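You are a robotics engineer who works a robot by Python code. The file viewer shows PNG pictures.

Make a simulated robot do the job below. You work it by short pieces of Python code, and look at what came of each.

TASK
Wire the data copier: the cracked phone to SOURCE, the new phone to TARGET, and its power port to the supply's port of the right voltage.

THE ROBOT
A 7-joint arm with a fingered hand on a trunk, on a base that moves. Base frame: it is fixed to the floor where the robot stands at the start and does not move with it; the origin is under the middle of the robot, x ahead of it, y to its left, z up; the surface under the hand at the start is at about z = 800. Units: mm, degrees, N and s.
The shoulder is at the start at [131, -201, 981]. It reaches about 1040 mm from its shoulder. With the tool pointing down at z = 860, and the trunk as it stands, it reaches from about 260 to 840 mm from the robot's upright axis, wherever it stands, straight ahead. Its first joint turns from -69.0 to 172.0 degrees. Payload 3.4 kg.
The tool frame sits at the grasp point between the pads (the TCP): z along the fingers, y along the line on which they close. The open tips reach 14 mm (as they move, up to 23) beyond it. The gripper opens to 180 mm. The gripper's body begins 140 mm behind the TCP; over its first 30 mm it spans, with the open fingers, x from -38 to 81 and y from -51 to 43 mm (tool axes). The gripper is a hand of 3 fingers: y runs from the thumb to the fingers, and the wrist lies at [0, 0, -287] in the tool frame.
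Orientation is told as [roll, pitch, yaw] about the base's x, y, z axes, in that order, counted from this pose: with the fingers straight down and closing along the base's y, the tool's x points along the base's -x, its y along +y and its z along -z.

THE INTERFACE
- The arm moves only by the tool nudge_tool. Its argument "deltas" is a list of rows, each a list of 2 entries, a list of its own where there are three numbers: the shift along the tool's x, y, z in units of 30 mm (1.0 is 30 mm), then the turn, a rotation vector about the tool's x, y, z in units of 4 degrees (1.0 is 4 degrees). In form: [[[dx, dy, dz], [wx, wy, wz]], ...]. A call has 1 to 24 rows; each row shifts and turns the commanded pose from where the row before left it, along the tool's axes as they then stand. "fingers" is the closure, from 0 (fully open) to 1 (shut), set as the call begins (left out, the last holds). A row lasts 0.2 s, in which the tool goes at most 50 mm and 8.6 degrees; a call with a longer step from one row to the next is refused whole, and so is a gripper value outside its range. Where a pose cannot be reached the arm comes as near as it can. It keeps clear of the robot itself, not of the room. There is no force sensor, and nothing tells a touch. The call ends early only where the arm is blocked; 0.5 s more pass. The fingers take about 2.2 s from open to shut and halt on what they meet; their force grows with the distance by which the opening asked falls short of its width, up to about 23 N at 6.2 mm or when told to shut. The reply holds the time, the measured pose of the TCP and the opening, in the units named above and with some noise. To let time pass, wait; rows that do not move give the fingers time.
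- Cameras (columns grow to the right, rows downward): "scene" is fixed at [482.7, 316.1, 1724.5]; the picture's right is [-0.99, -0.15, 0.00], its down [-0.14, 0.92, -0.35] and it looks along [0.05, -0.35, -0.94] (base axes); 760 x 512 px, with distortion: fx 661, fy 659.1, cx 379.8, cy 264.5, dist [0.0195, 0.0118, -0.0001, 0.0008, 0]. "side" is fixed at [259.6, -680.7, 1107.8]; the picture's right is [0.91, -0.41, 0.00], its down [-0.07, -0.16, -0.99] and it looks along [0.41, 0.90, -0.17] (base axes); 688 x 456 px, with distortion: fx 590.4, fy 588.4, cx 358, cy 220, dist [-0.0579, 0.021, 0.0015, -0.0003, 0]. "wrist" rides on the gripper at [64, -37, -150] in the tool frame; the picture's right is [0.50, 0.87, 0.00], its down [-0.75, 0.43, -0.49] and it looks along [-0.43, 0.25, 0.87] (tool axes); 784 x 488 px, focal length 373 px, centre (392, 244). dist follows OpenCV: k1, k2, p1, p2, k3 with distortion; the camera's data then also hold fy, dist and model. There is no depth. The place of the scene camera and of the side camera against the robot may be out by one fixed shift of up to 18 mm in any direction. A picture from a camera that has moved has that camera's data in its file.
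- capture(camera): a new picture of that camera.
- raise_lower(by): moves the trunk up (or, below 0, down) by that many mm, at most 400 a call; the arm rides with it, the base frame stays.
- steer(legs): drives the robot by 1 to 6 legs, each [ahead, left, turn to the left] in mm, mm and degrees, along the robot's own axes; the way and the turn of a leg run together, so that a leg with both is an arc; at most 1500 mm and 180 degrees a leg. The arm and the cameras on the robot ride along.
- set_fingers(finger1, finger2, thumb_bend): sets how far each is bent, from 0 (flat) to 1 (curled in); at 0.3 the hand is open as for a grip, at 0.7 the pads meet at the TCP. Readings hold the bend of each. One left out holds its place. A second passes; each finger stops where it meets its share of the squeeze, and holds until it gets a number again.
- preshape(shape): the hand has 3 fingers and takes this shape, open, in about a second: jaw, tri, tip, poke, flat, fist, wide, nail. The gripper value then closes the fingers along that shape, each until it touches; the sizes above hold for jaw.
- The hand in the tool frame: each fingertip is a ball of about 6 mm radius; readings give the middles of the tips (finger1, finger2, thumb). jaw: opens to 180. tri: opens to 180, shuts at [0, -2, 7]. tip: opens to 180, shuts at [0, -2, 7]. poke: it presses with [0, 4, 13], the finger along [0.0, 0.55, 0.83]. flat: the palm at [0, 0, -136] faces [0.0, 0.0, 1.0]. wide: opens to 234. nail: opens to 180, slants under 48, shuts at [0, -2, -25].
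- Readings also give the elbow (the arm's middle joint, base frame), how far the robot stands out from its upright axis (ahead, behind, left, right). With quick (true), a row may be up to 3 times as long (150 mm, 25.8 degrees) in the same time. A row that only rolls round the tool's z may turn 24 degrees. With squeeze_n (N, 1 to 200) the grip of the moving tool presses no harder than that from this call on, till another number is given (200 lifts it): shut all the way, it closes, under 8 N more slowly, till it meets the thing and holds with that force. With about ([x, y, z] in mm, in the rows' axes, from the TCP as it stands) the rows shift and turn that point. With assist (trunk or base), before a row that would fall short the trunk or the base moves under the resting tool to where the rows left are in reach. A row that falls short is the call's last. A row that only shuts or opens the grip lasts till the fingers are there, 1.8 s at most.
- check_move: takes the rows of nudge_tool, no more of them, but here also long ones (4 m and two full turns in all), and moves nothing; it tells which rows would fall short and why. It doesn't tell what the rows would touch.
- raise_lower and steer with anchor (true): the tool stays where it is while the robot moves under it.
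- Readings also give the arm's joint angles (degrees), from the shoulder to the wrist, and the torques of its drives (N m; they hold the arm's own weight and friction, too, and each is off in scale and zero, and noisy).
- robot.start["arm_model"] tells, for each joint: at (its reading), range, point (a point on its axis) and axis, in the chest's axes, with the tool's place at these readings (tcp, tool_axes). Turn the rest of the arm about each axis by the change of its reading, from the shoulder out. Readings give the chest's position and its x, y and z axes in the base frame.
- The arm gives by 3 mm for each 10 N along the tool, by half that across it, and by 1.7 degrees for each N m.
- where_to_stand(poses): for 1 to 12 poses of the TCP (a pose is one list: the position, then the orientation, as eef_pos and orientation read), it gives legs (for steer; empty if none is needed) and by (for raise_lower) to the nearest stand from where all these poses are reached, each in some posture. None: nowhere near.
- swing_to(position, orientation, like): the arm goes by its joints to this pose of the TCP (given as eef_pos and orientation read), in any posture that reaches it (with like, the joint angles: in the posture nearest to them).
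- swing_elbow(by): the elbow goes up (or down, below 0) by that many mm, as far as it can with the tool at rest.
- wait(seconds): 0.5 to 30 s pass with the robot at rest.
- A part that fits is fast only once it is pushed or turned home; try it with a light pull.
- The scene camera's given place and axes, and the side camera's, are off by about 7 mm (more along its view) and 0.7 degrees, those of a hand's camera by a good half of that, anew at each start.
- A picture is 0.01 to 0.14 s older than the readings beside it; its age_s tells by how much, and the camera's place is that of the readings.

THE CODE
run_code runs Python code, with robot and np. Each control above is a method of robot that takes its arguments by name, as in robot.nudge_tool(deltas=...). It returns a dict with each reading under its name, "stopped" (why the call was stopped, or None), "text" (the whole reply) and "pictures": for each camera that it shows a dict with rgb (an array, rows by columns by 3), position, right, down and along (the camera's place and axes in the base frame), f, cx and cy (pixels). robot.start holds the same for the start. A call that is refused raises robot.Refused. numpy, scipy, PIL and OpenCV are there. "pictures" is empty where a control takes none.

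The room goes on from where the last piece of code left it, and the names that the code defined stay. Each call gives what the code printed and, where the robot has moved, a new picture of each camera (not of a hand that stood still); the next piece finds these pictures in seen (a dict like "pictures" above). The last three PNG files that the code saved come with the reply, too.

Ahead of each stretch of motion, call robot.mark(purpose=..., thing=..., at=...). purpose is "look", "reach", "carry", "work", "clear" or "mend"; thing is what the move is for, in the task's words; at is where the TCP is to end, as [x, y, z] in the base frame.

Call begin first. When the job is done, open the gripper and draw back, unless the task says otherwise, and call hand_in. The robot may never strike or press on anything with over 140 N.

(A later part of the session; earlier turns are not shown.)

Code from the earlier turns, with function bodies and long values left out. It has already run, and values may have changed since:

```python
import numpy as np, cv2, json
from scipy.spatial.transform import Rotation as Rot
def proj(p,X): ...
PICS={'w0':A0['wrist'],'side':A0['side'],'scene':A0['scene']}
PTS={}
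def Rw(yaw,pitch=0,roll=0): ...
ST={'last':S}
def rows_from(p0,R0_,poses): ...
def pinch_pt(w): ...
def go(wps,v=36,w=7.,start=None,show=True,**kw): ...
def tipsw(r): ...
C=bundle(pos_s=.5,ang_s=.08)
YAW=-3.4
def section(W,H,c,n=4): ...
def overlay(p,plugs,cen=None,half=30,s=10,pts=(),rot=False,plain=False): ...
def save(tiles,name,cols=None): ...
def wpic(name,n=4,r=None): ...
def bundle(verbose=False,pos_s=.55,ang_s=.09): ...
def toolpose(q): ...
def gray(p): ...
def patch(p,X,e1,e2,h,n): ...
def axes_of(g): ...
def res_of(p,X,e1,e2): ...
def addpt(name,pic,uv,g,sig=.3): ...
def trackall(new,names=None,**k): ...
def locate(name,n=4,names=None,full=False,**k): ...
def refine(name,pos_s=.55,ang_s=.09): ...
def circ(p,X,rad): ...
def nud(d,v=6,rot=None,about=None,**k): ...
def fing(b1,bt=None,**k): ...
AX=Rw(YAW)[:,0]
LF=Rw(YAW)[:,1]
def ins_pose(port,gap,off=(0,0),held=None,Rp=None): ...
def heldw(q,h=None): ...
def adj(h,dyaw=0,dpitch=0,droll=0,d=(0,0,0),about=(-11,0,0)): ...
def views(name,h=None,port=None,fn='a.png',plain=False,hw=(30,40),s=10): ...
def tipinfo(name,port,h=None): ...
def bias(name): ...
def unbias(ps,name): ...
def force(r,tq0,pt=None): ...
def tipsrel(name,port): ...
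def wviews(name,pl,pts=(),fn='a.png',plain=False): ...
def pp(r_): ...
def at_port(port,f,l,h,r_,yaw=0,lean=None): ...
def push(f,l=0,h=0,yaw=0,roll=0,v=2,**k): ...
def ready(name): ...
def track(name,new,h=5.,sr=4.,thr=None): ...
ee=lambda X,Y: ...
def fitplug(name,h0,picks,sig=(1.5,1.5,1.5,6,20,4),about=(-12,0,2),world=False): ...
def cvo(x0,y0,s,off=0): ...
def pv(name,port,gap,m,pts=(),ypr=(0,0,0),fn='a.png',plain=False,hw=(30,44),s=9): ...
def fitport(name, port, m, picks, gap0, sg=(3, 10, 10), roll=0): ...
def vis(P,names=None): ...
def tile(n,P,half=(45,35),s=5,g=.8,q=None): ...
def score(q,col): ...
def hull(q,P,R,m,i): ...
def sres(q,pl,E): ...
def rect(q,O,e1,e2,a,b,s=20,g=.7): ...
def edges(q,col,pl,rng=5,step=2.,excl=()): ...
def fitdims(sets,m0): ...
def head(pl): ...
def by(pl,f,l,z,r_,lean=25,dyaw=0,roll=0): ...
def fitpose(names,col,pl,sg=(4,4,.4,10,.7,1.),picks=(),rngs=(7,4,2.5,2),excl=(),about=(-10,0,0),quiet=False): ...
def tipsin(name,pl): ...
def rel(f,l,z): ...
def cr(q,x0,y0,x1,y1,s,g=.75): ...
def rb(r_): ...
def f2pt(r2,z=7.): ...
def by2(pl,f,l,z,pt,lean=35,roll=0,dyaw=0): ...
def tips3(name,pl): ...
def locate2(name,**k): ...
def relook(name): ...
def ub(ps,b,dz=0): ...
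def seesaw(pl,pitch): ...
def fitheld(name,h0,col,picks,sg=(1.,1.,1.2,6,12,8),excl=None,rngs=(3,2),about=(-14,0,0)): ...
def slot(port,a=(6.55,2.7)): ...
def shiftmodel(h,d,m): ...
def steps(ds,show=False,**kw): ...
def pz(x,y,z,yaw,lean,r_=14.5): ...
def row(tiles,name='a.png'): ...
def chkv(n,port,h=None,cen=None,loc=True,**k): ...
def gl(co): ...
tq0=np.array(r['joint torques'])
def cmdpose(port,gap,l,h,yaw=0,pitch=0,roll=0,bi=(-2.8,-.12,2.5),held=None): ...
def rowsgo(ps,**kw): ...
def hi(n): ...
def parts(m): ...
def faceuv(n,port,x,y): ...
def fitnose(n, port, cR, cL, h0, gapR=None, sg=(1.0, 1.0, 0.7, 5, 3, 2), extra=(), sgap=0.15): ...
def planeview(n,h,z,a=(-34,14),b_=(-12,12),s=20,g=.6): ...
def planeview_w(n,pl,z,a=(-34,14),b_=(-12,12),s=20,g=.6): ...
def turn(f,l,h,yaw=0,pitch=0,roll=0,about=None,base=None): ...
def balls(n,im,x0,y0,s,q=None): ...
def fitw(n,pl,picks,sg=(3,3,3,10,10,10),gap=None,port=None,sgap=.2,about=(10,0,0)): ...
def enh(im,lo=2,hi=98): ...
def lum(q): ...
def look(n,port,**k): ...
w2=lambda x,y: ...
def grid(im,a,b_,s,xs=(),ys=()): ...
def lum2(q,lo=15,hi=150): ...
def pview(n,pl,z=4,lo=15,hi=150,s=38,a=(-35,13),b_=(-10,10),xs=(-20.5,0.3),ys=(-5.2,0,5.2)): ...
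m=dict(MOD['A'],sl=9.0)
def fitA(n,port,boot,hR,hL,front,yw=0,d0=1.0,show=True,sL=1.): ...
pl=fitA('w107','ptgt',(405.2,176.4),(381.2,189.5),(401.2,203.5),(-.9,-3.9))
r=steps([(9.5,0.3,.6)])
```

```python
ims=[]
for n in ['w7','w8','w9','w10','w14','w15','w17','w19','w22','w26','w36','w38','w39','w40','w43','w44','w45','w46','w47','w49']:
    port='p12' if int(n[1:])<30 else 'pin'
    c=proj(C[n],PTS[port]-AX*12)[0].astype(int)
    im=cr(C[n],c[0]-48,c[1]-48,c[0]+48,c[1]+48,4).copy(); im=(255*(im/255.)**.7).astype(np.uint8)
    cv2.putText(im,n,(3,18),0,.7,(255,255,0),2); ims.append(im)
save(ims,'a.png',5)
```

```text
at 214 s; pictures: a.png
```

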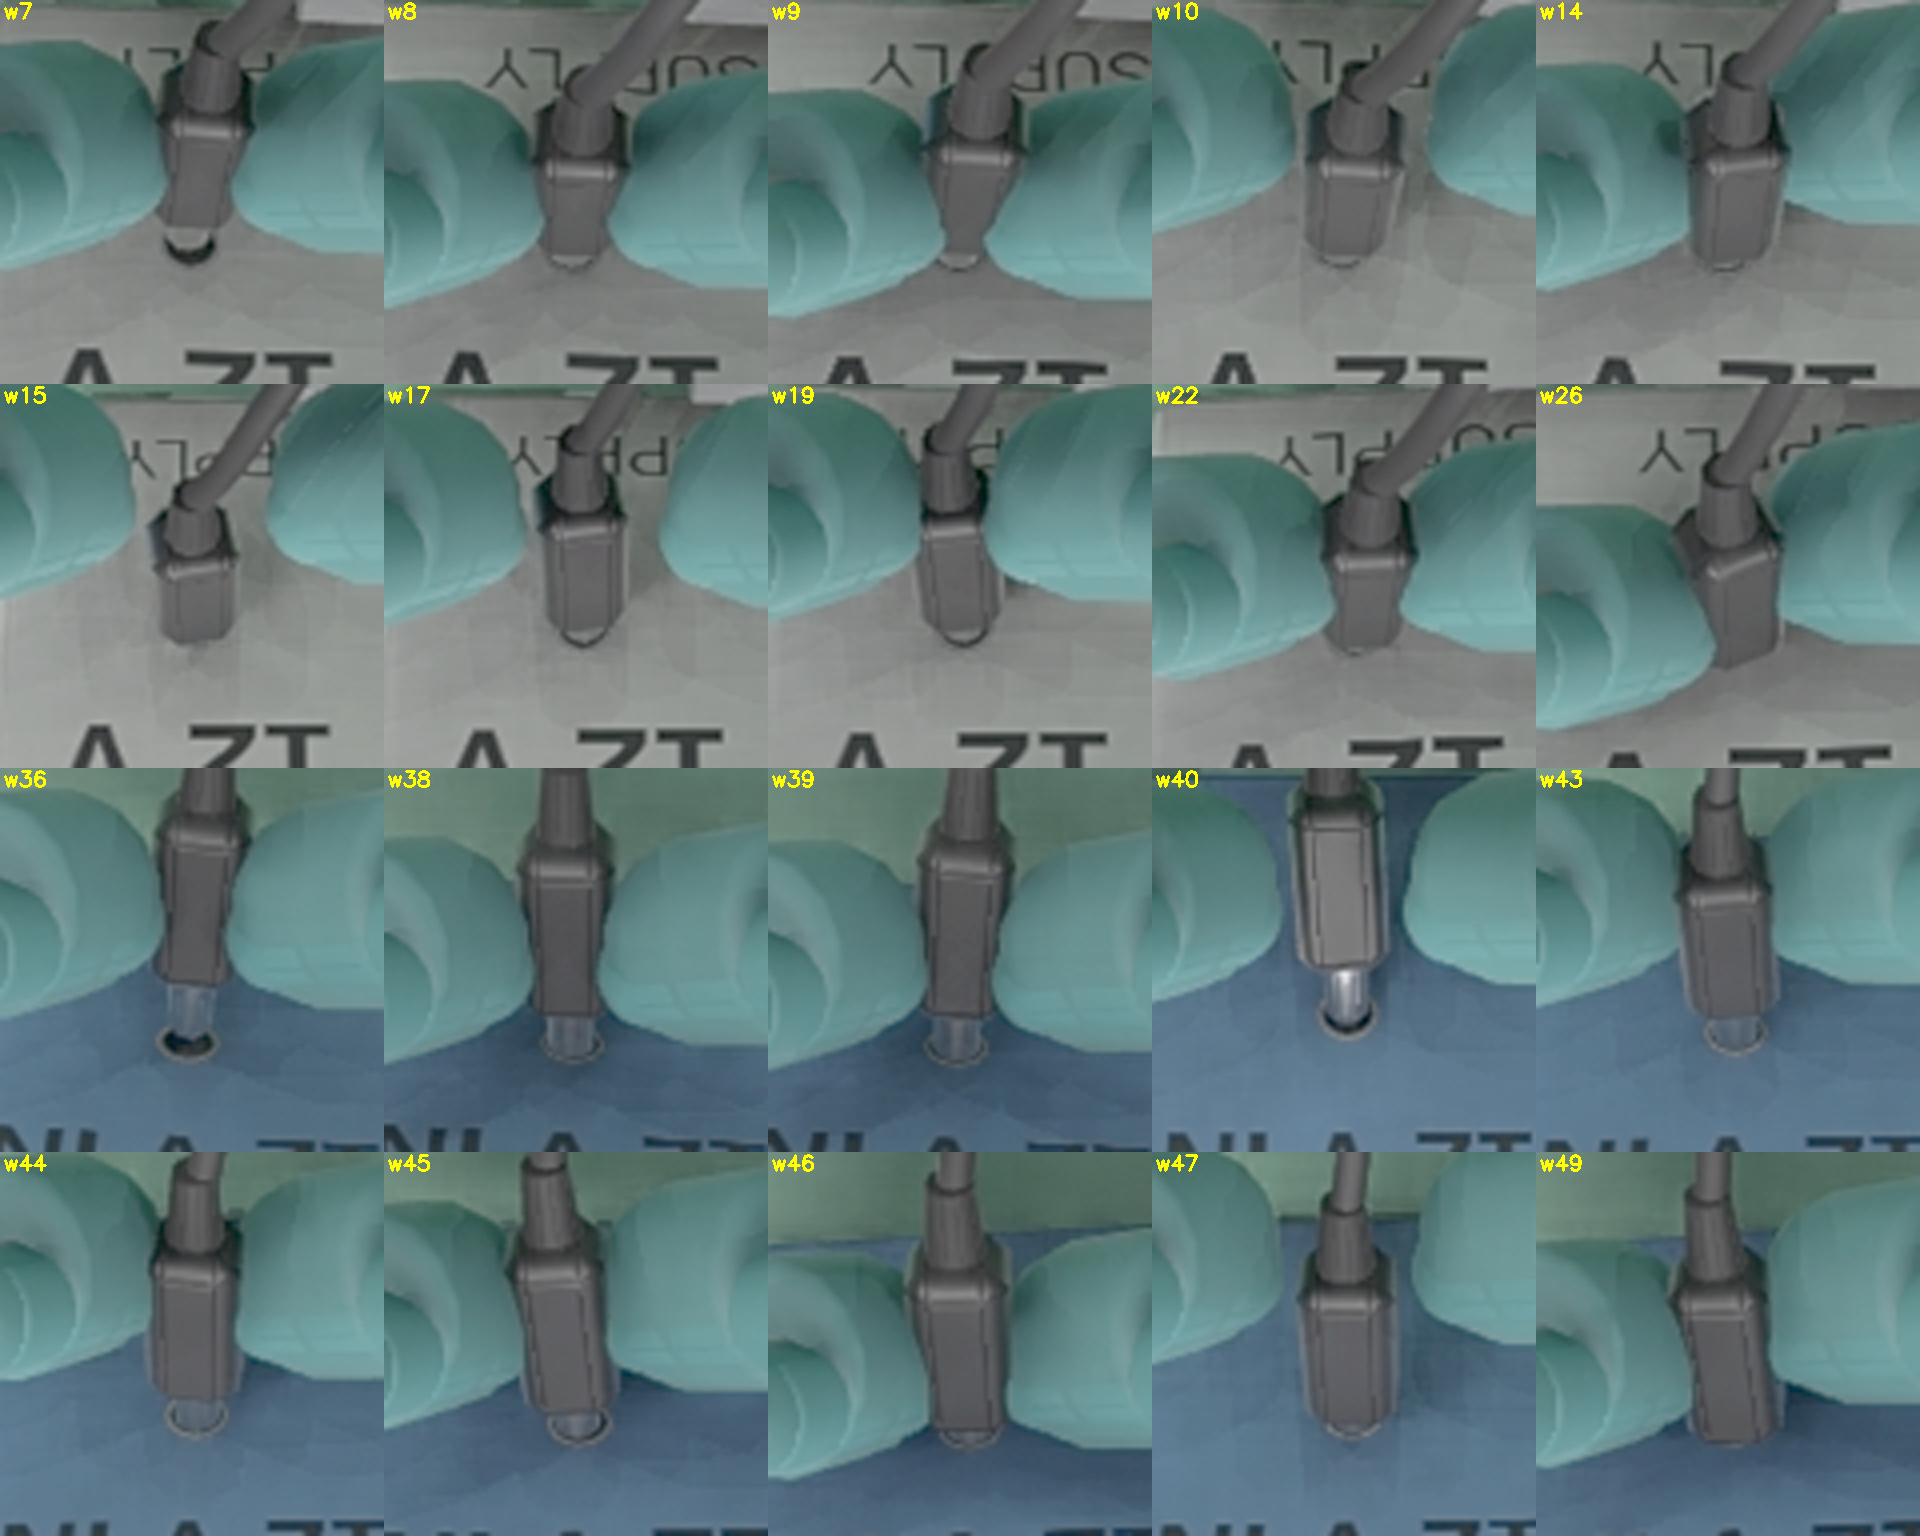

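```python
robot.mark(purpose='work',thing='red big plug into TARGET (shift grip back)',at=(ST['cmd'][0]-AX*20).round(0).tolist())
r=fing(0.678,0.648)
print(force(r,tq0))
look('w109','ptgt')
```

```text
bend [0.67, 0.0, 0.65] tips [[9.7, 9.4, 7.0], [0.6, -19.1, 8.3]] centres 29.95 tq [29.79, -1.35, 8.23, -1.95, -0.44, -2.56, -0.27] None
[ 8.47  2.63 -1.08]
w109 [('psrc', 0.98, [-1.5, -0.4]), ('cV', 0.99, [1.7, -0.5]), ('c12', 0.99, [1.5, -0.6]), ('cCE', 0.98, [1.1, -0.5]), ('cER', 0.97, [1.1, -0.3]), ('cCO', 0.98, [-0.5, 0.3]), ('cDA', 0.94, [0.6, -0.2]), ('cET', 0.94, [0.6, -0.4]), ('cAR', 0.9, [0.3, -0.4])]
cost 105.1 n 9
w109 tool [693.39 204.12 845.78] minus cmd [-5.   -1.8   2.72] [ 0.17  0.2  -0.72]
tips rel port [[-17.1, 14.0, -5.8], [-7.6, -14.0, -1.3]]
at 215 s; pictures: scene, wrist, side, a.png
```

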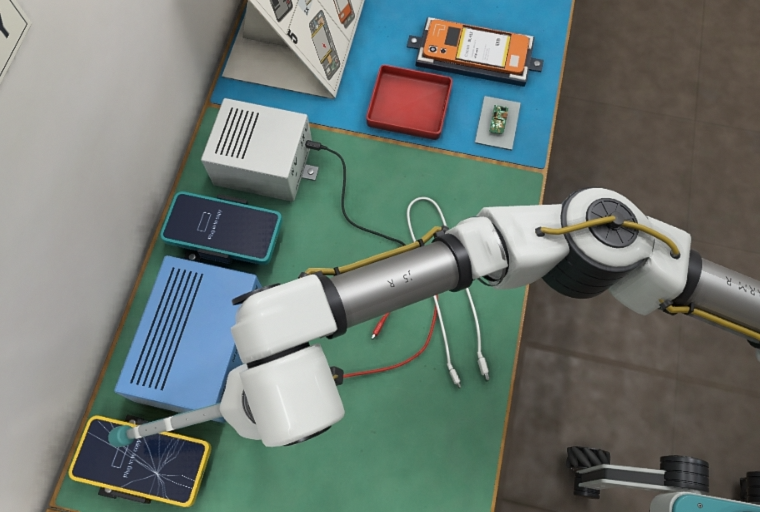

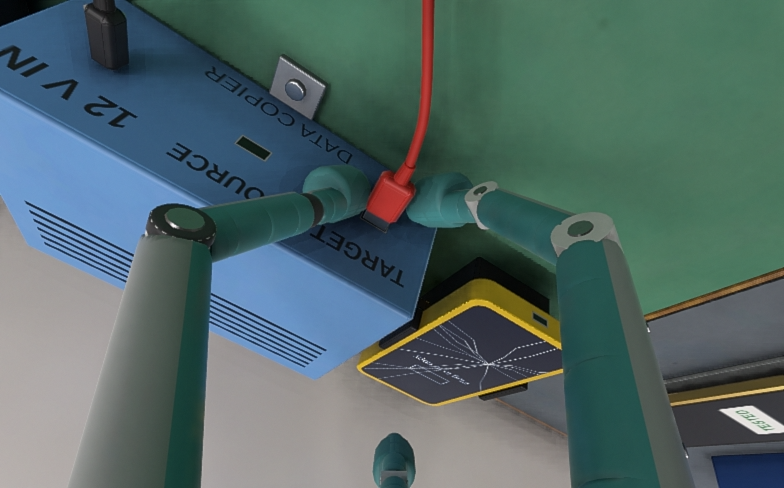

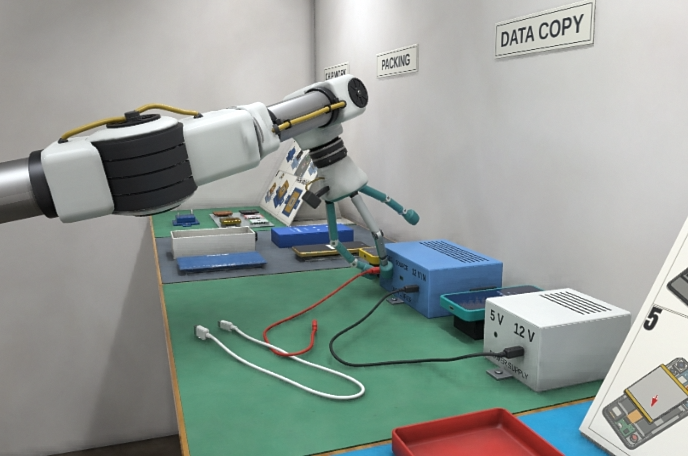

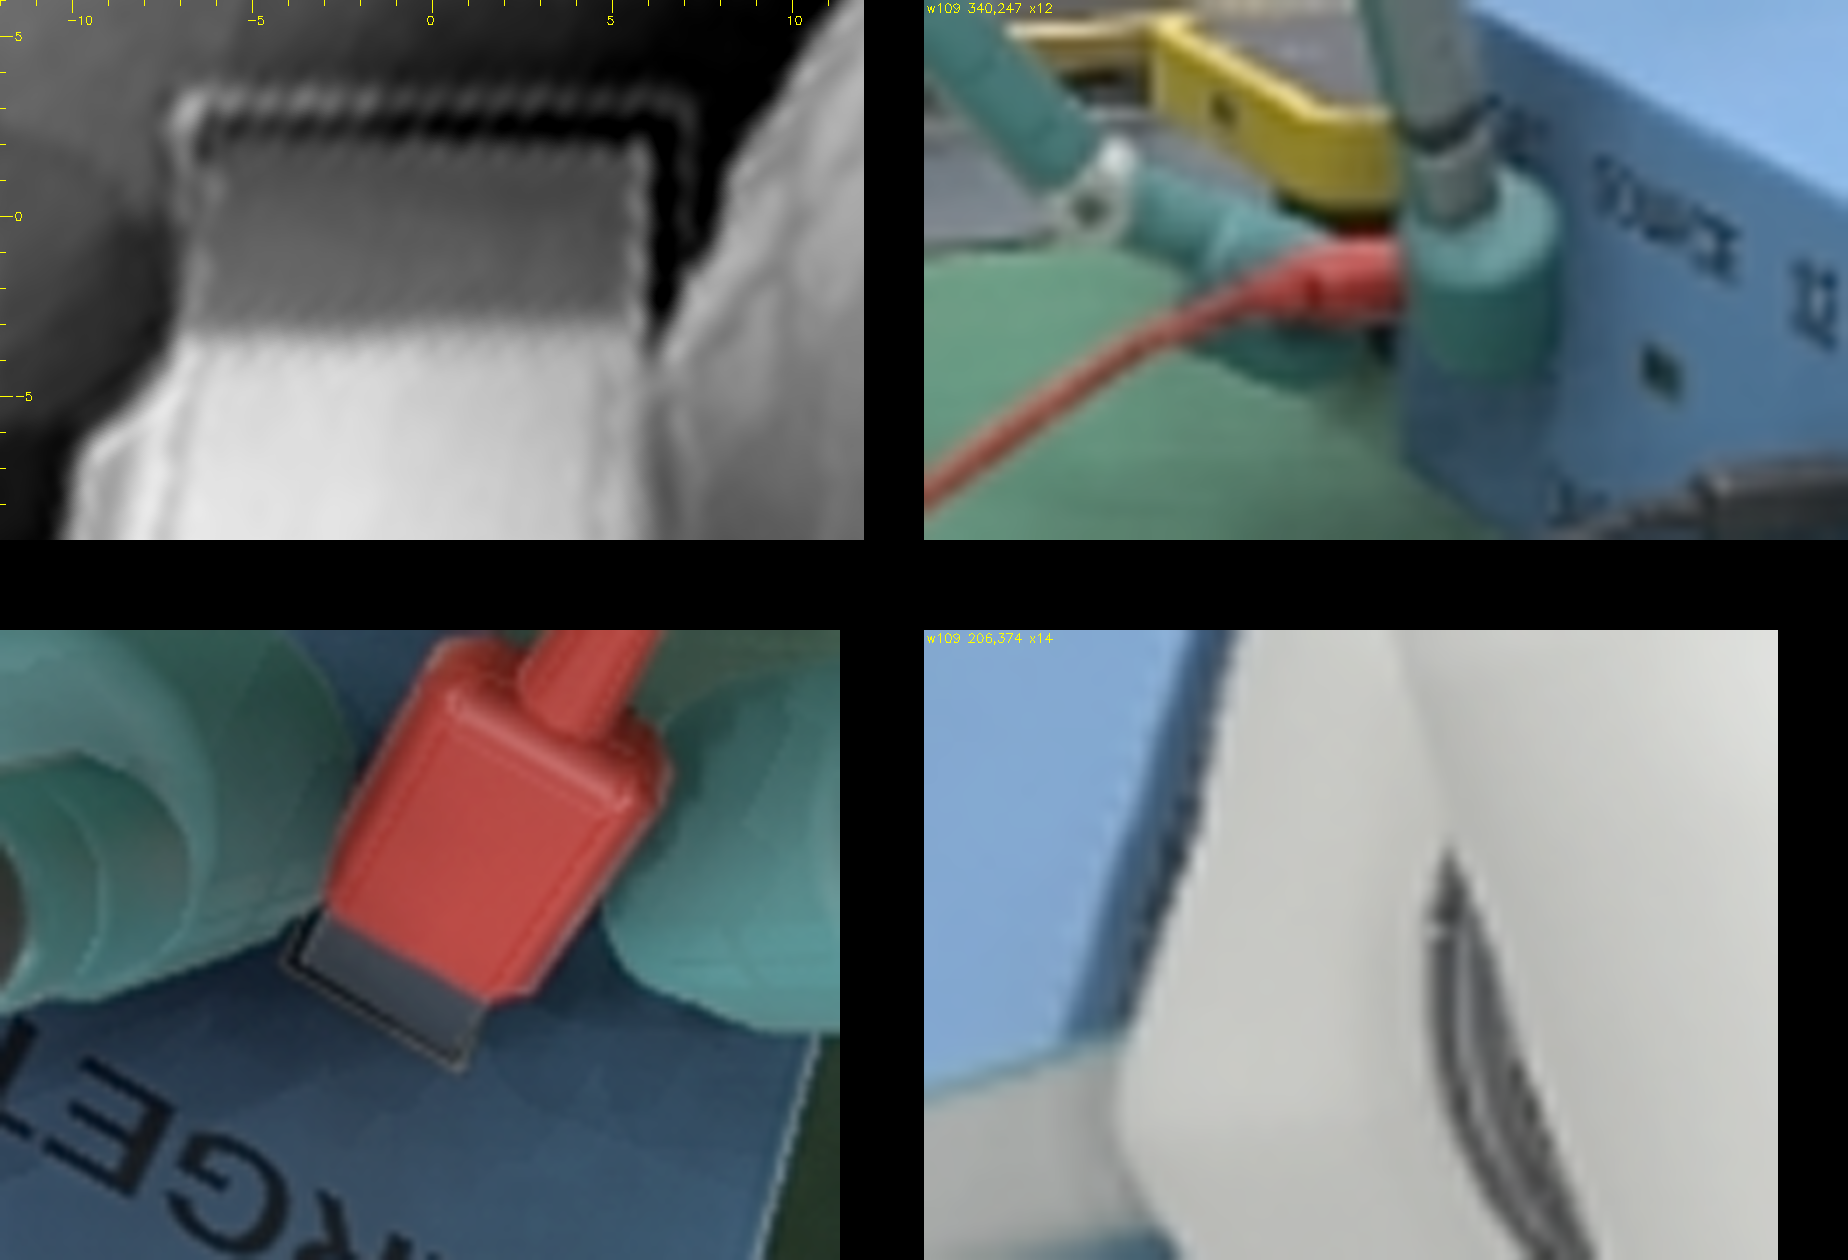

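```python
row([overlay(C['w109'],[pl],half=(36,44),s=10,cen=(390,194),plain=True)])
```

```text
at 215 s; pictures: a.png
```

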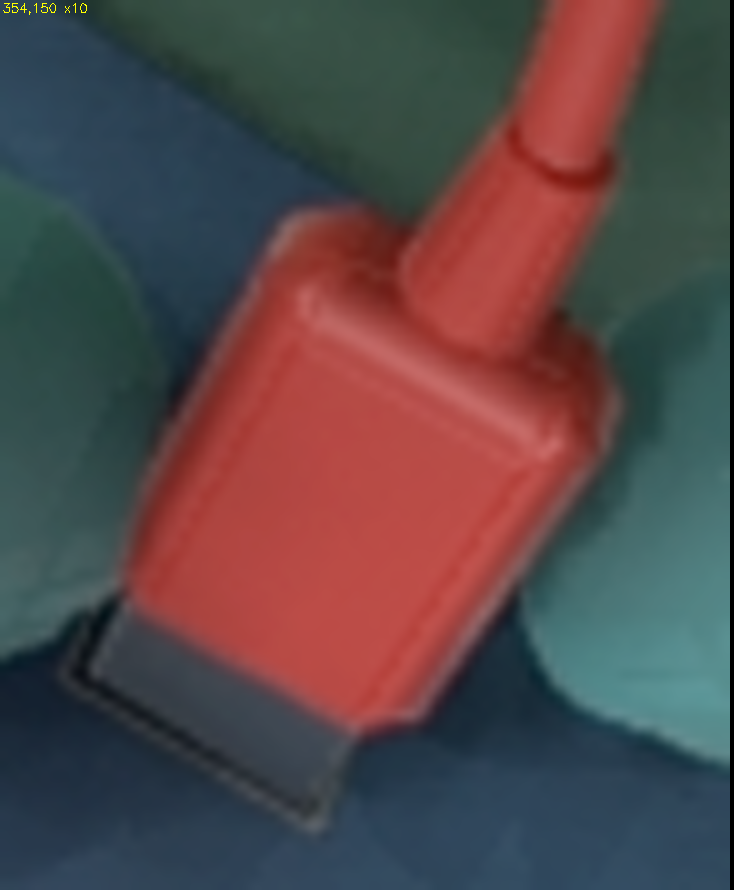

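```python
o=lambda x,y,x0=354,y0=150,s=10:(x0+x/s-.5,y0+y/s-.5)
pl=fitA('w109','ptgt',o(566,138),o(310,302),o(548,442),(-.7,-3.15),sL=.6,show=False)
rel=lambda X,port:((np.array(X)-PTS[port])@Rw(YAW)).round(1)
print('rear',rel(pl[0]-pl[1][:,0]*22,'ptgt'))
sq,cq=ready('w109')
row([overlay(C['w109'],[pl],half=(36,44),s=10,cen=(390,194)),overlay(sq,[pl],half=(32,25),s=14)])
P,R=toolpose(C['w109']); print(Rot.from_matrix(Rw(YAW).T@R@np.diag([-1,1,-1])).as_euler('ZYX',degrees=True))
print(ST['last']['joint angles'],[j['range'] for j in robot.start['arm_model']['joints']] if 'joints' in robot.start['arm_model'] else robot.start['arm_model'])
```

```text
nose [1.2  0.15 0.03] ypr [5.6 1.4 2.7] sd [0.6 0.2 0.5 0.5 0.8 1.9] res [-0.3 -0.2  0.5 -0.2 -0.3  1.   0.1 -0.5 -0.2  0.6]
nose [1.33 0.16 0.01] ypr [5.6 1.2 2.7] sd [0.6 0.2 0.5 0.5 0.8 1.9] res [-0.3 -0.2  0.5 -0.3 -0.3  0.9  0.  -0.3 -0.1  0.4]
rear [-29.5  -2.9   0.7]
[  3.08 -24.12  -4.22]
[121.9, 16.5, -84.0, 50.4, -105.6, 85.2, 124.5] {'at': [167.07, 58.61, -97.29, 111.57, -46.7, 115.01, 151.0], 'range': [[-66.0, 170.0], [-23.0, 147.0], [-147.0, 147.0], [2.0, 144.0], [-164.0, 164.0], [-115.0, 115.0], [-172.0, 172.0]], 'point': [[15.4, -121.4, 0.0], [15.3, -196.3, 0.3], [28.3, -294.6, 59.4], [68.7, -507.3, 222.8], [103.8, -436.1, 310.2], [110.1, -211.6, 421.2], [131.0, -212.1, 370.3]], 'axis': [[-0.0018, -1.0, 0.0044], [0.9756, -0.0027, -0.2195], [0.1128, -0.8516, 0.5119], [-0.9438, 0.0692, 0.3231], [0.2474, 0.7963, 0.552], [-0.8067, 0.4848, -0.3378], [0.3817, -0.0088, -0.9242]], 'slides': [False, False, False, False, False, False, False], 'tcp': [219.7, -214.1, 155.7], 'tool_axes': [[-0.9243, 0.0, -0.3817], [0.0034, 1.0, -0.0081], [0.3817, -0.0088, -0.9242]]}
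at 215 s; pictures: a.png
```

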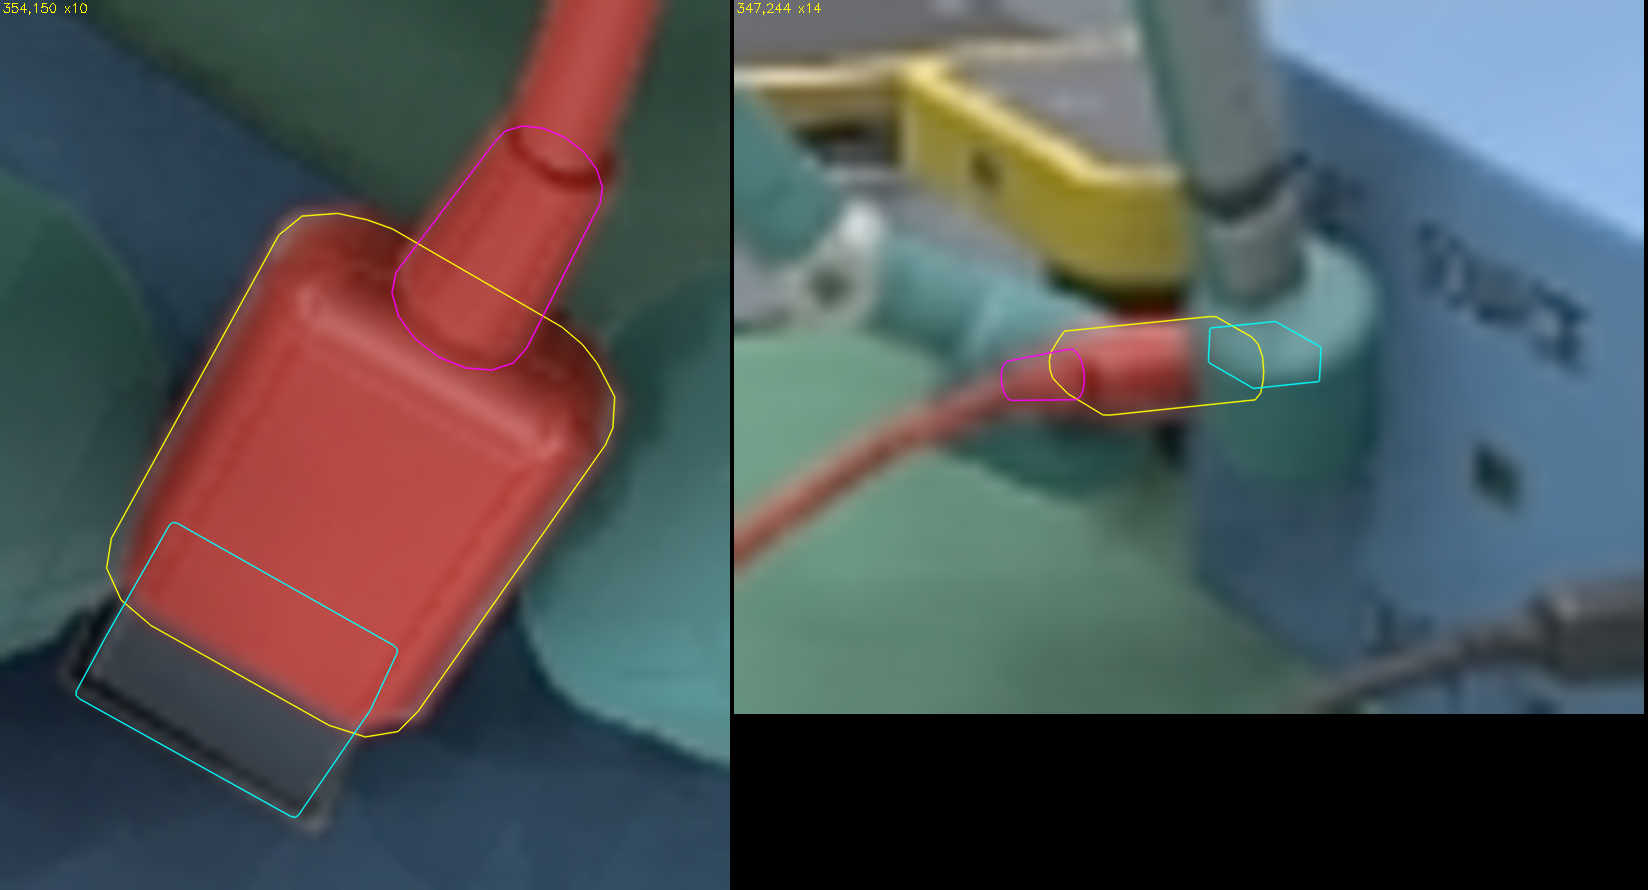

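```python
def Rhand(yaw,lean,roll=0): return Rw(YAW)@Rw(yaw,-lean,roll)@np.diag([-1.,1,-1])
def midpose(port,d,R,mid=(.65,-5.6,5.8),bi=(-1.4,0,1.9)):
    return PTS[port]+Rw(YAW)@np.array(d,float)-R@np.array(mid)-np.array(bi),R
print(np.degrees(Rot.from_matrix(Rhand(3.08,24.12,-4.22)@ST['cmd'][1].T).as_rotvec()))
Rb=Rhand(-9,24.3,-7.5); pb=midpose('ptgt',(-37.5,-3.2,.3),Rb)
print('move',(pb[0]-ST['cmd'][0])@Rw(YAW))
P,R=ST['cmd']; w1=(P-AX*9-LF*1,R)
print(robot.check_move(deltas=rows_from(P,R,[w1,pb,(pb[0]+AX*18,pb[1])]))['text'])
robot.mark(purpose='work',thing='red big plug into TARGET (fingertips behind its shoulders)',at=pb[0].round(0).tolist())
r=fing(0.672,0.622)
r=go([w1,pb],v=9,w=4,show=False)
tq0=np.array(r['joint torques'])
look('w110','ptgt')
```

```text
[ 0.17  0.19 -0.72]
move [-30.58  -4.23   0.76]
every row is in reach
fingertips at the last pose, as now bent (base frame): [[682.0, 211.0, 834.0], [804.0, 248.0, 901.0], [683.0, 182.0, 841.0]]
bend [0.67, 0.0, 0.6] tips [[11.9, 7.5, 7.3], [0.1, -25.6, 6.7]] centres 35.15 tq [31.67, 1.15, 8.92, -2.04, -0.96, -1.94, -0.26] None
rows 7 err [-1.61 -0.41  1.88] [ 0.38  0.02 -0.04]
w110 [('cV', 0.99, [0.8, 0.4]), ('cER', 0.96, [0.3, 0.5]), ('cET', 0.98, [-0.1, 0.6]), ('cAR', 0.91, [-0.4, 0.6])]
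cost 3.8 n 4
w110 tool [665.71 203.45 845.64] minus cmd [-1.89 -0.06  1.82] [ 0.28  0.02 -0.02]
tips rel port [[-44.8, 10.8, -7.3], [-41.2, -22.8, 0.6]]
at 219 s; pictures: scene, wrist, side, a.png
```

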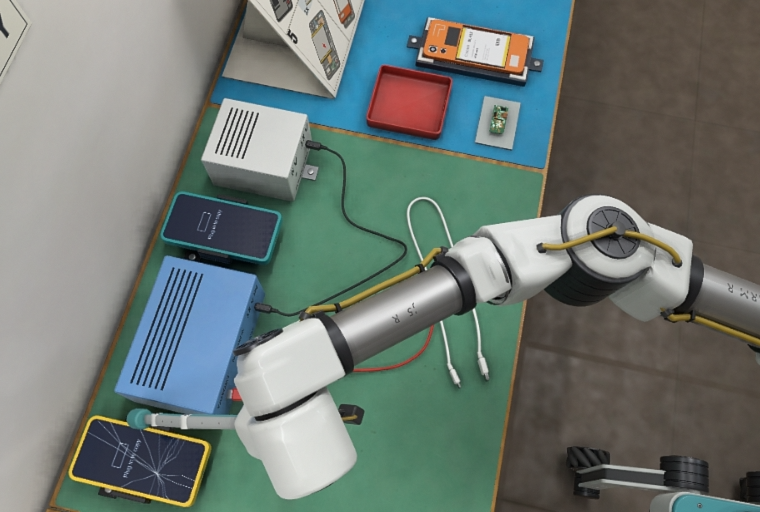

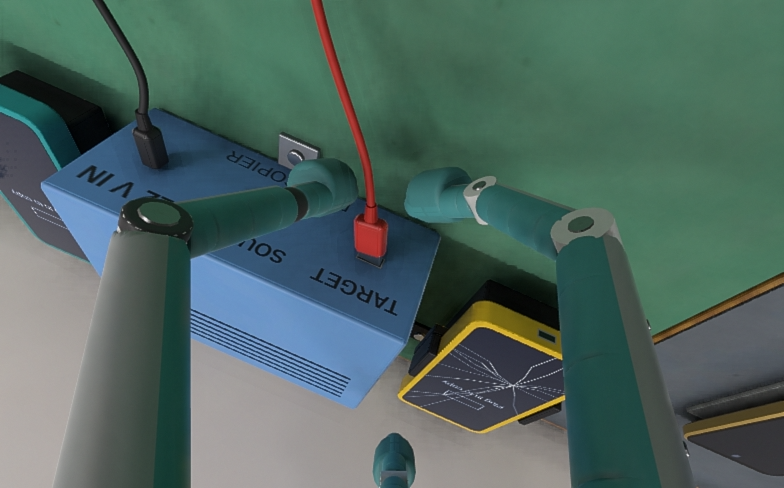

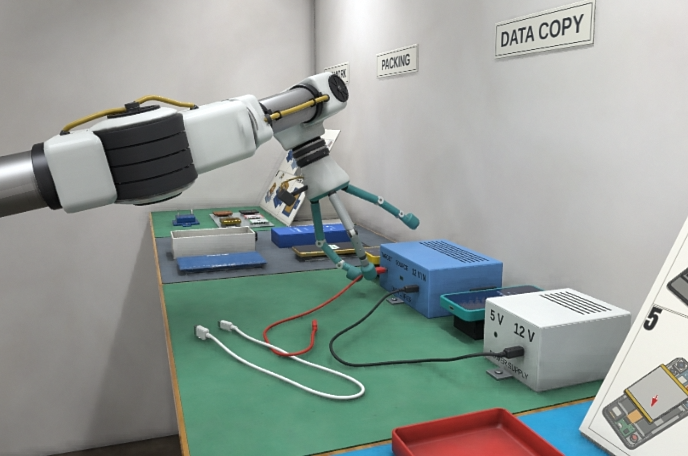

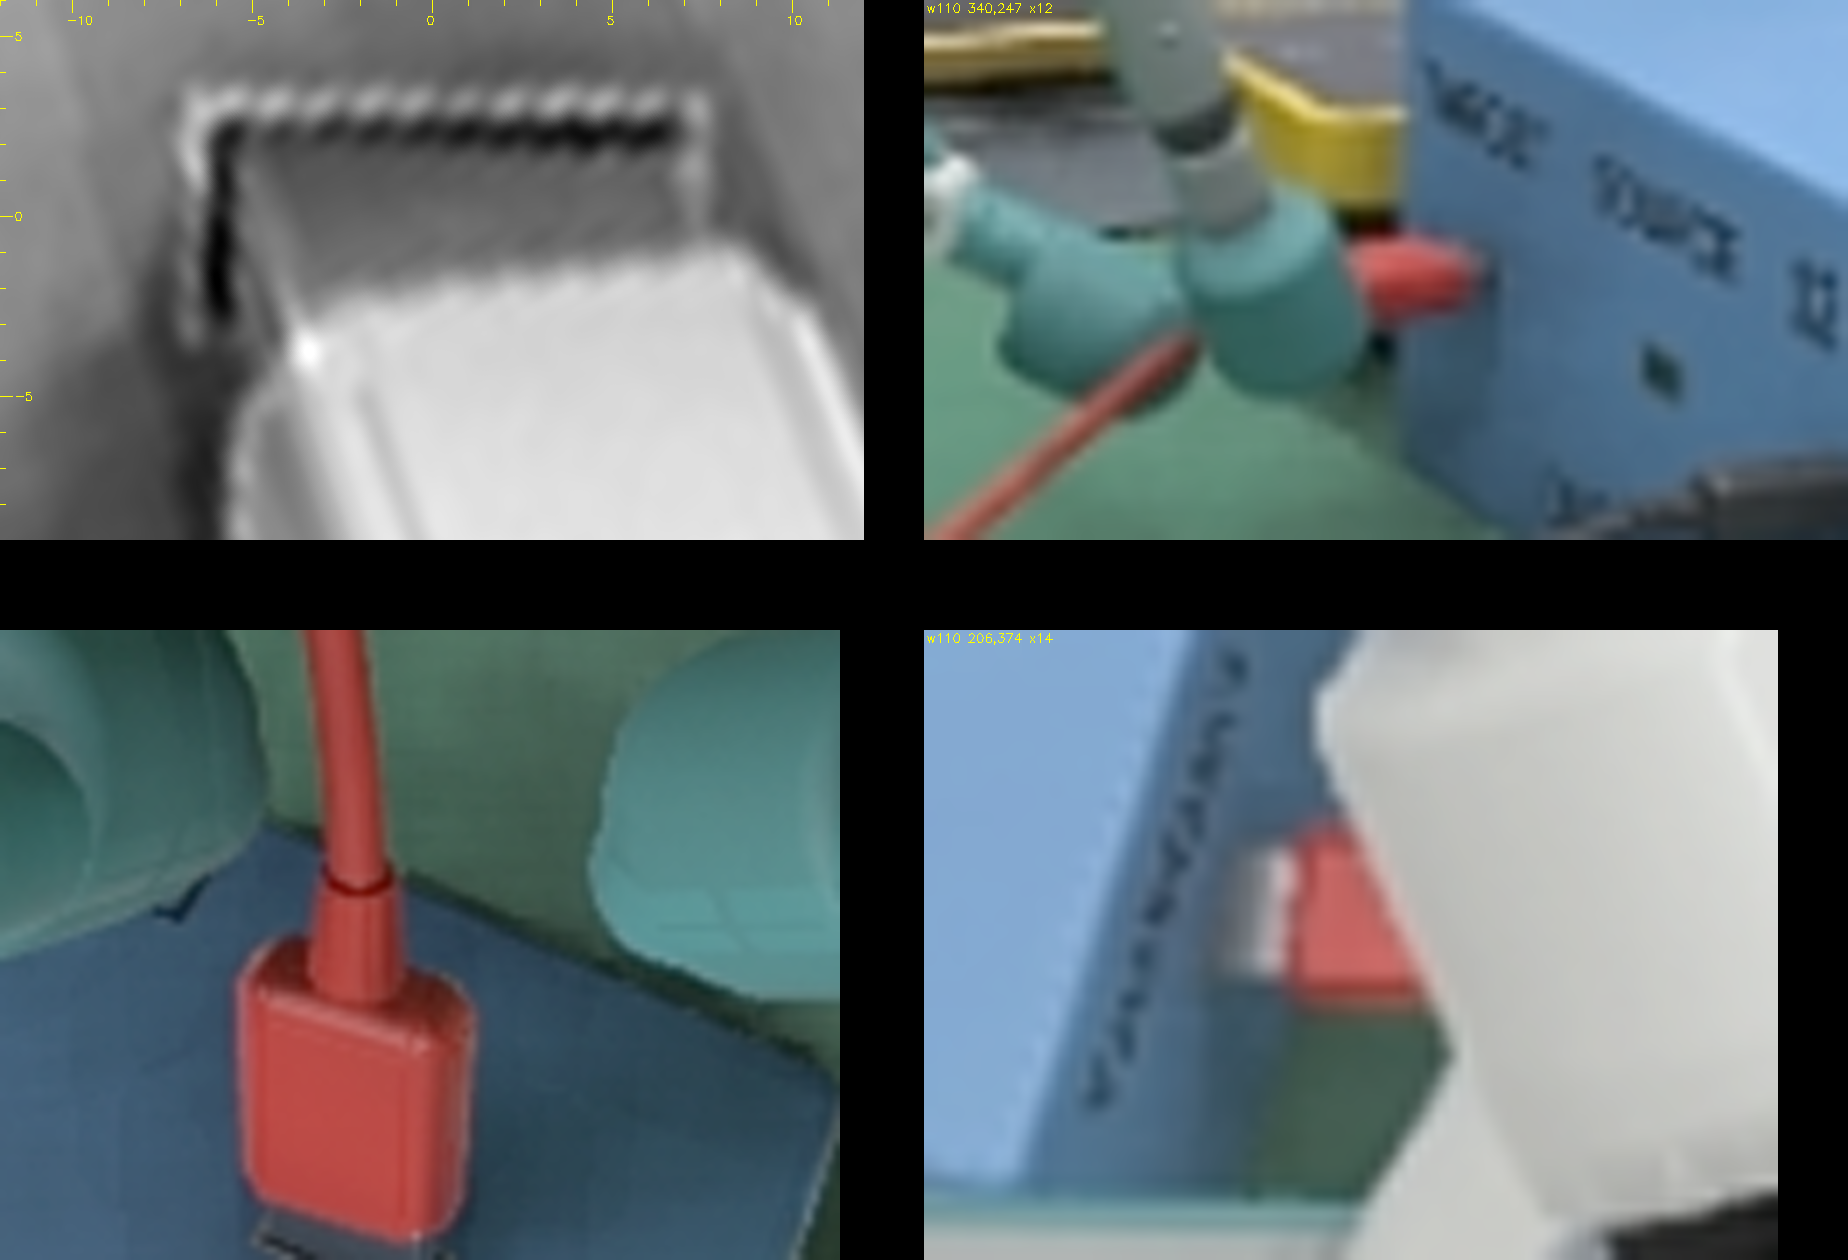

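```python
pl=fitA('w110','ptgt',(370.5,204.9),(357.8,222.1),(379.5,228.8),(2.6,-1.8),sL=.6,show=False,yw=8)
print('rear',rel(pl[0]-pl[1][:,0]*22,'ptgt'),'boot mid',rel(pl[0]-pl[1][:,0]*28,'ptgt'))
sq,cq=ready('w110')
row([overlay(C['w110'],[pl],half=(32,44),s=10),overlay(sq,[pl],half=(22,25),s=14),overlay(cq,[pl],half=(22,25),s=14)])
```

```text
nose [ 1.21  0.02 -0.09] ypr [12.3  1.3  2.7] sd [0.7 0.2 0.5 0.5 0.8 2. ] res [-1.2 -0.4  0.1  0.5  0.8 -0.4  0.9  0.1 -0.7  0. ]
nose [ 1.35  0.04 -0.1 ] ypr [12.4  1.1  2.8] sd [0.7 0.2 0.5 0.6 0.8 2. ] res [-1.1 -0.4  0.1  0.5  0.8 -0.4  0.8  0.3 -0.7 -0.2]
rear [-28.9  -6.6   0.5] boot mid [-34.8  -7.9   0.6]
at 219 s; pictures: a.png
```

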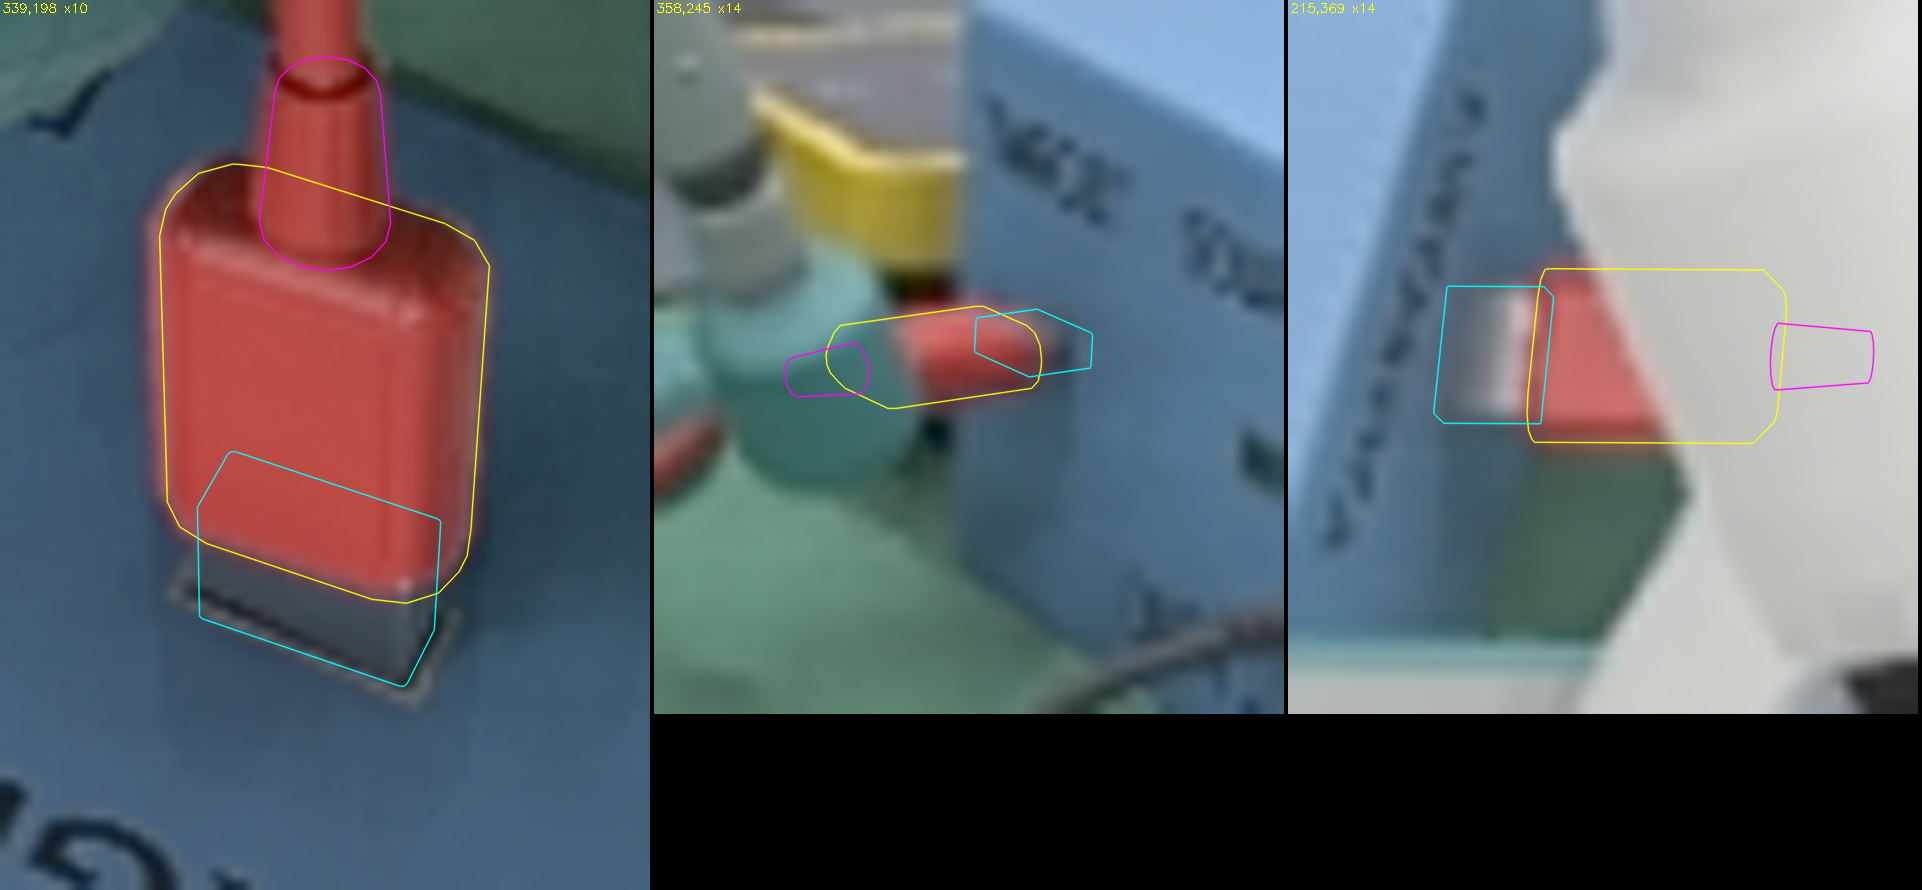

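```python
r=steps([(1.,-.8,1.3)])
r=fing(0.72,0.674)
print(force(r,tq0))
look('w111','ptgt')
```

```text
bend [0.72, 0.0, 0.67] tips [[-0.1, -0.1, 3.9], [-0.2, -13.9, 7.5]] centres 14.26 tq [28.56, 0.8, 7.81, -1.95, -0.27, -0.53, -0.07] None
[ 2.98 -0.25 -0.65]
w111 [('cV', 0.99, [0.7, -0.6]), ('c12', 0.98, [0.6, -0.7]), ('cER', 0.96, [0.3, -0.6]), ('cCO', 0.97, [-1.2, 0.2]), ('cET', 0.98, [0.2, -0.4]), ('cAR', 0.9, [0.1, -0.4])]
cost 20.5 n 6
w111 tool [665.67 203.81 846.82] minus cmd [-2.89  1.16  1.7 ] [ 0.27 -0.01 -0.05]
tips rel port [[-37.0, 2.7, 2.8], [-38.4, -11.4, 1.1]]
at 221 s; pictures: scene, wrist, side, a.png
```

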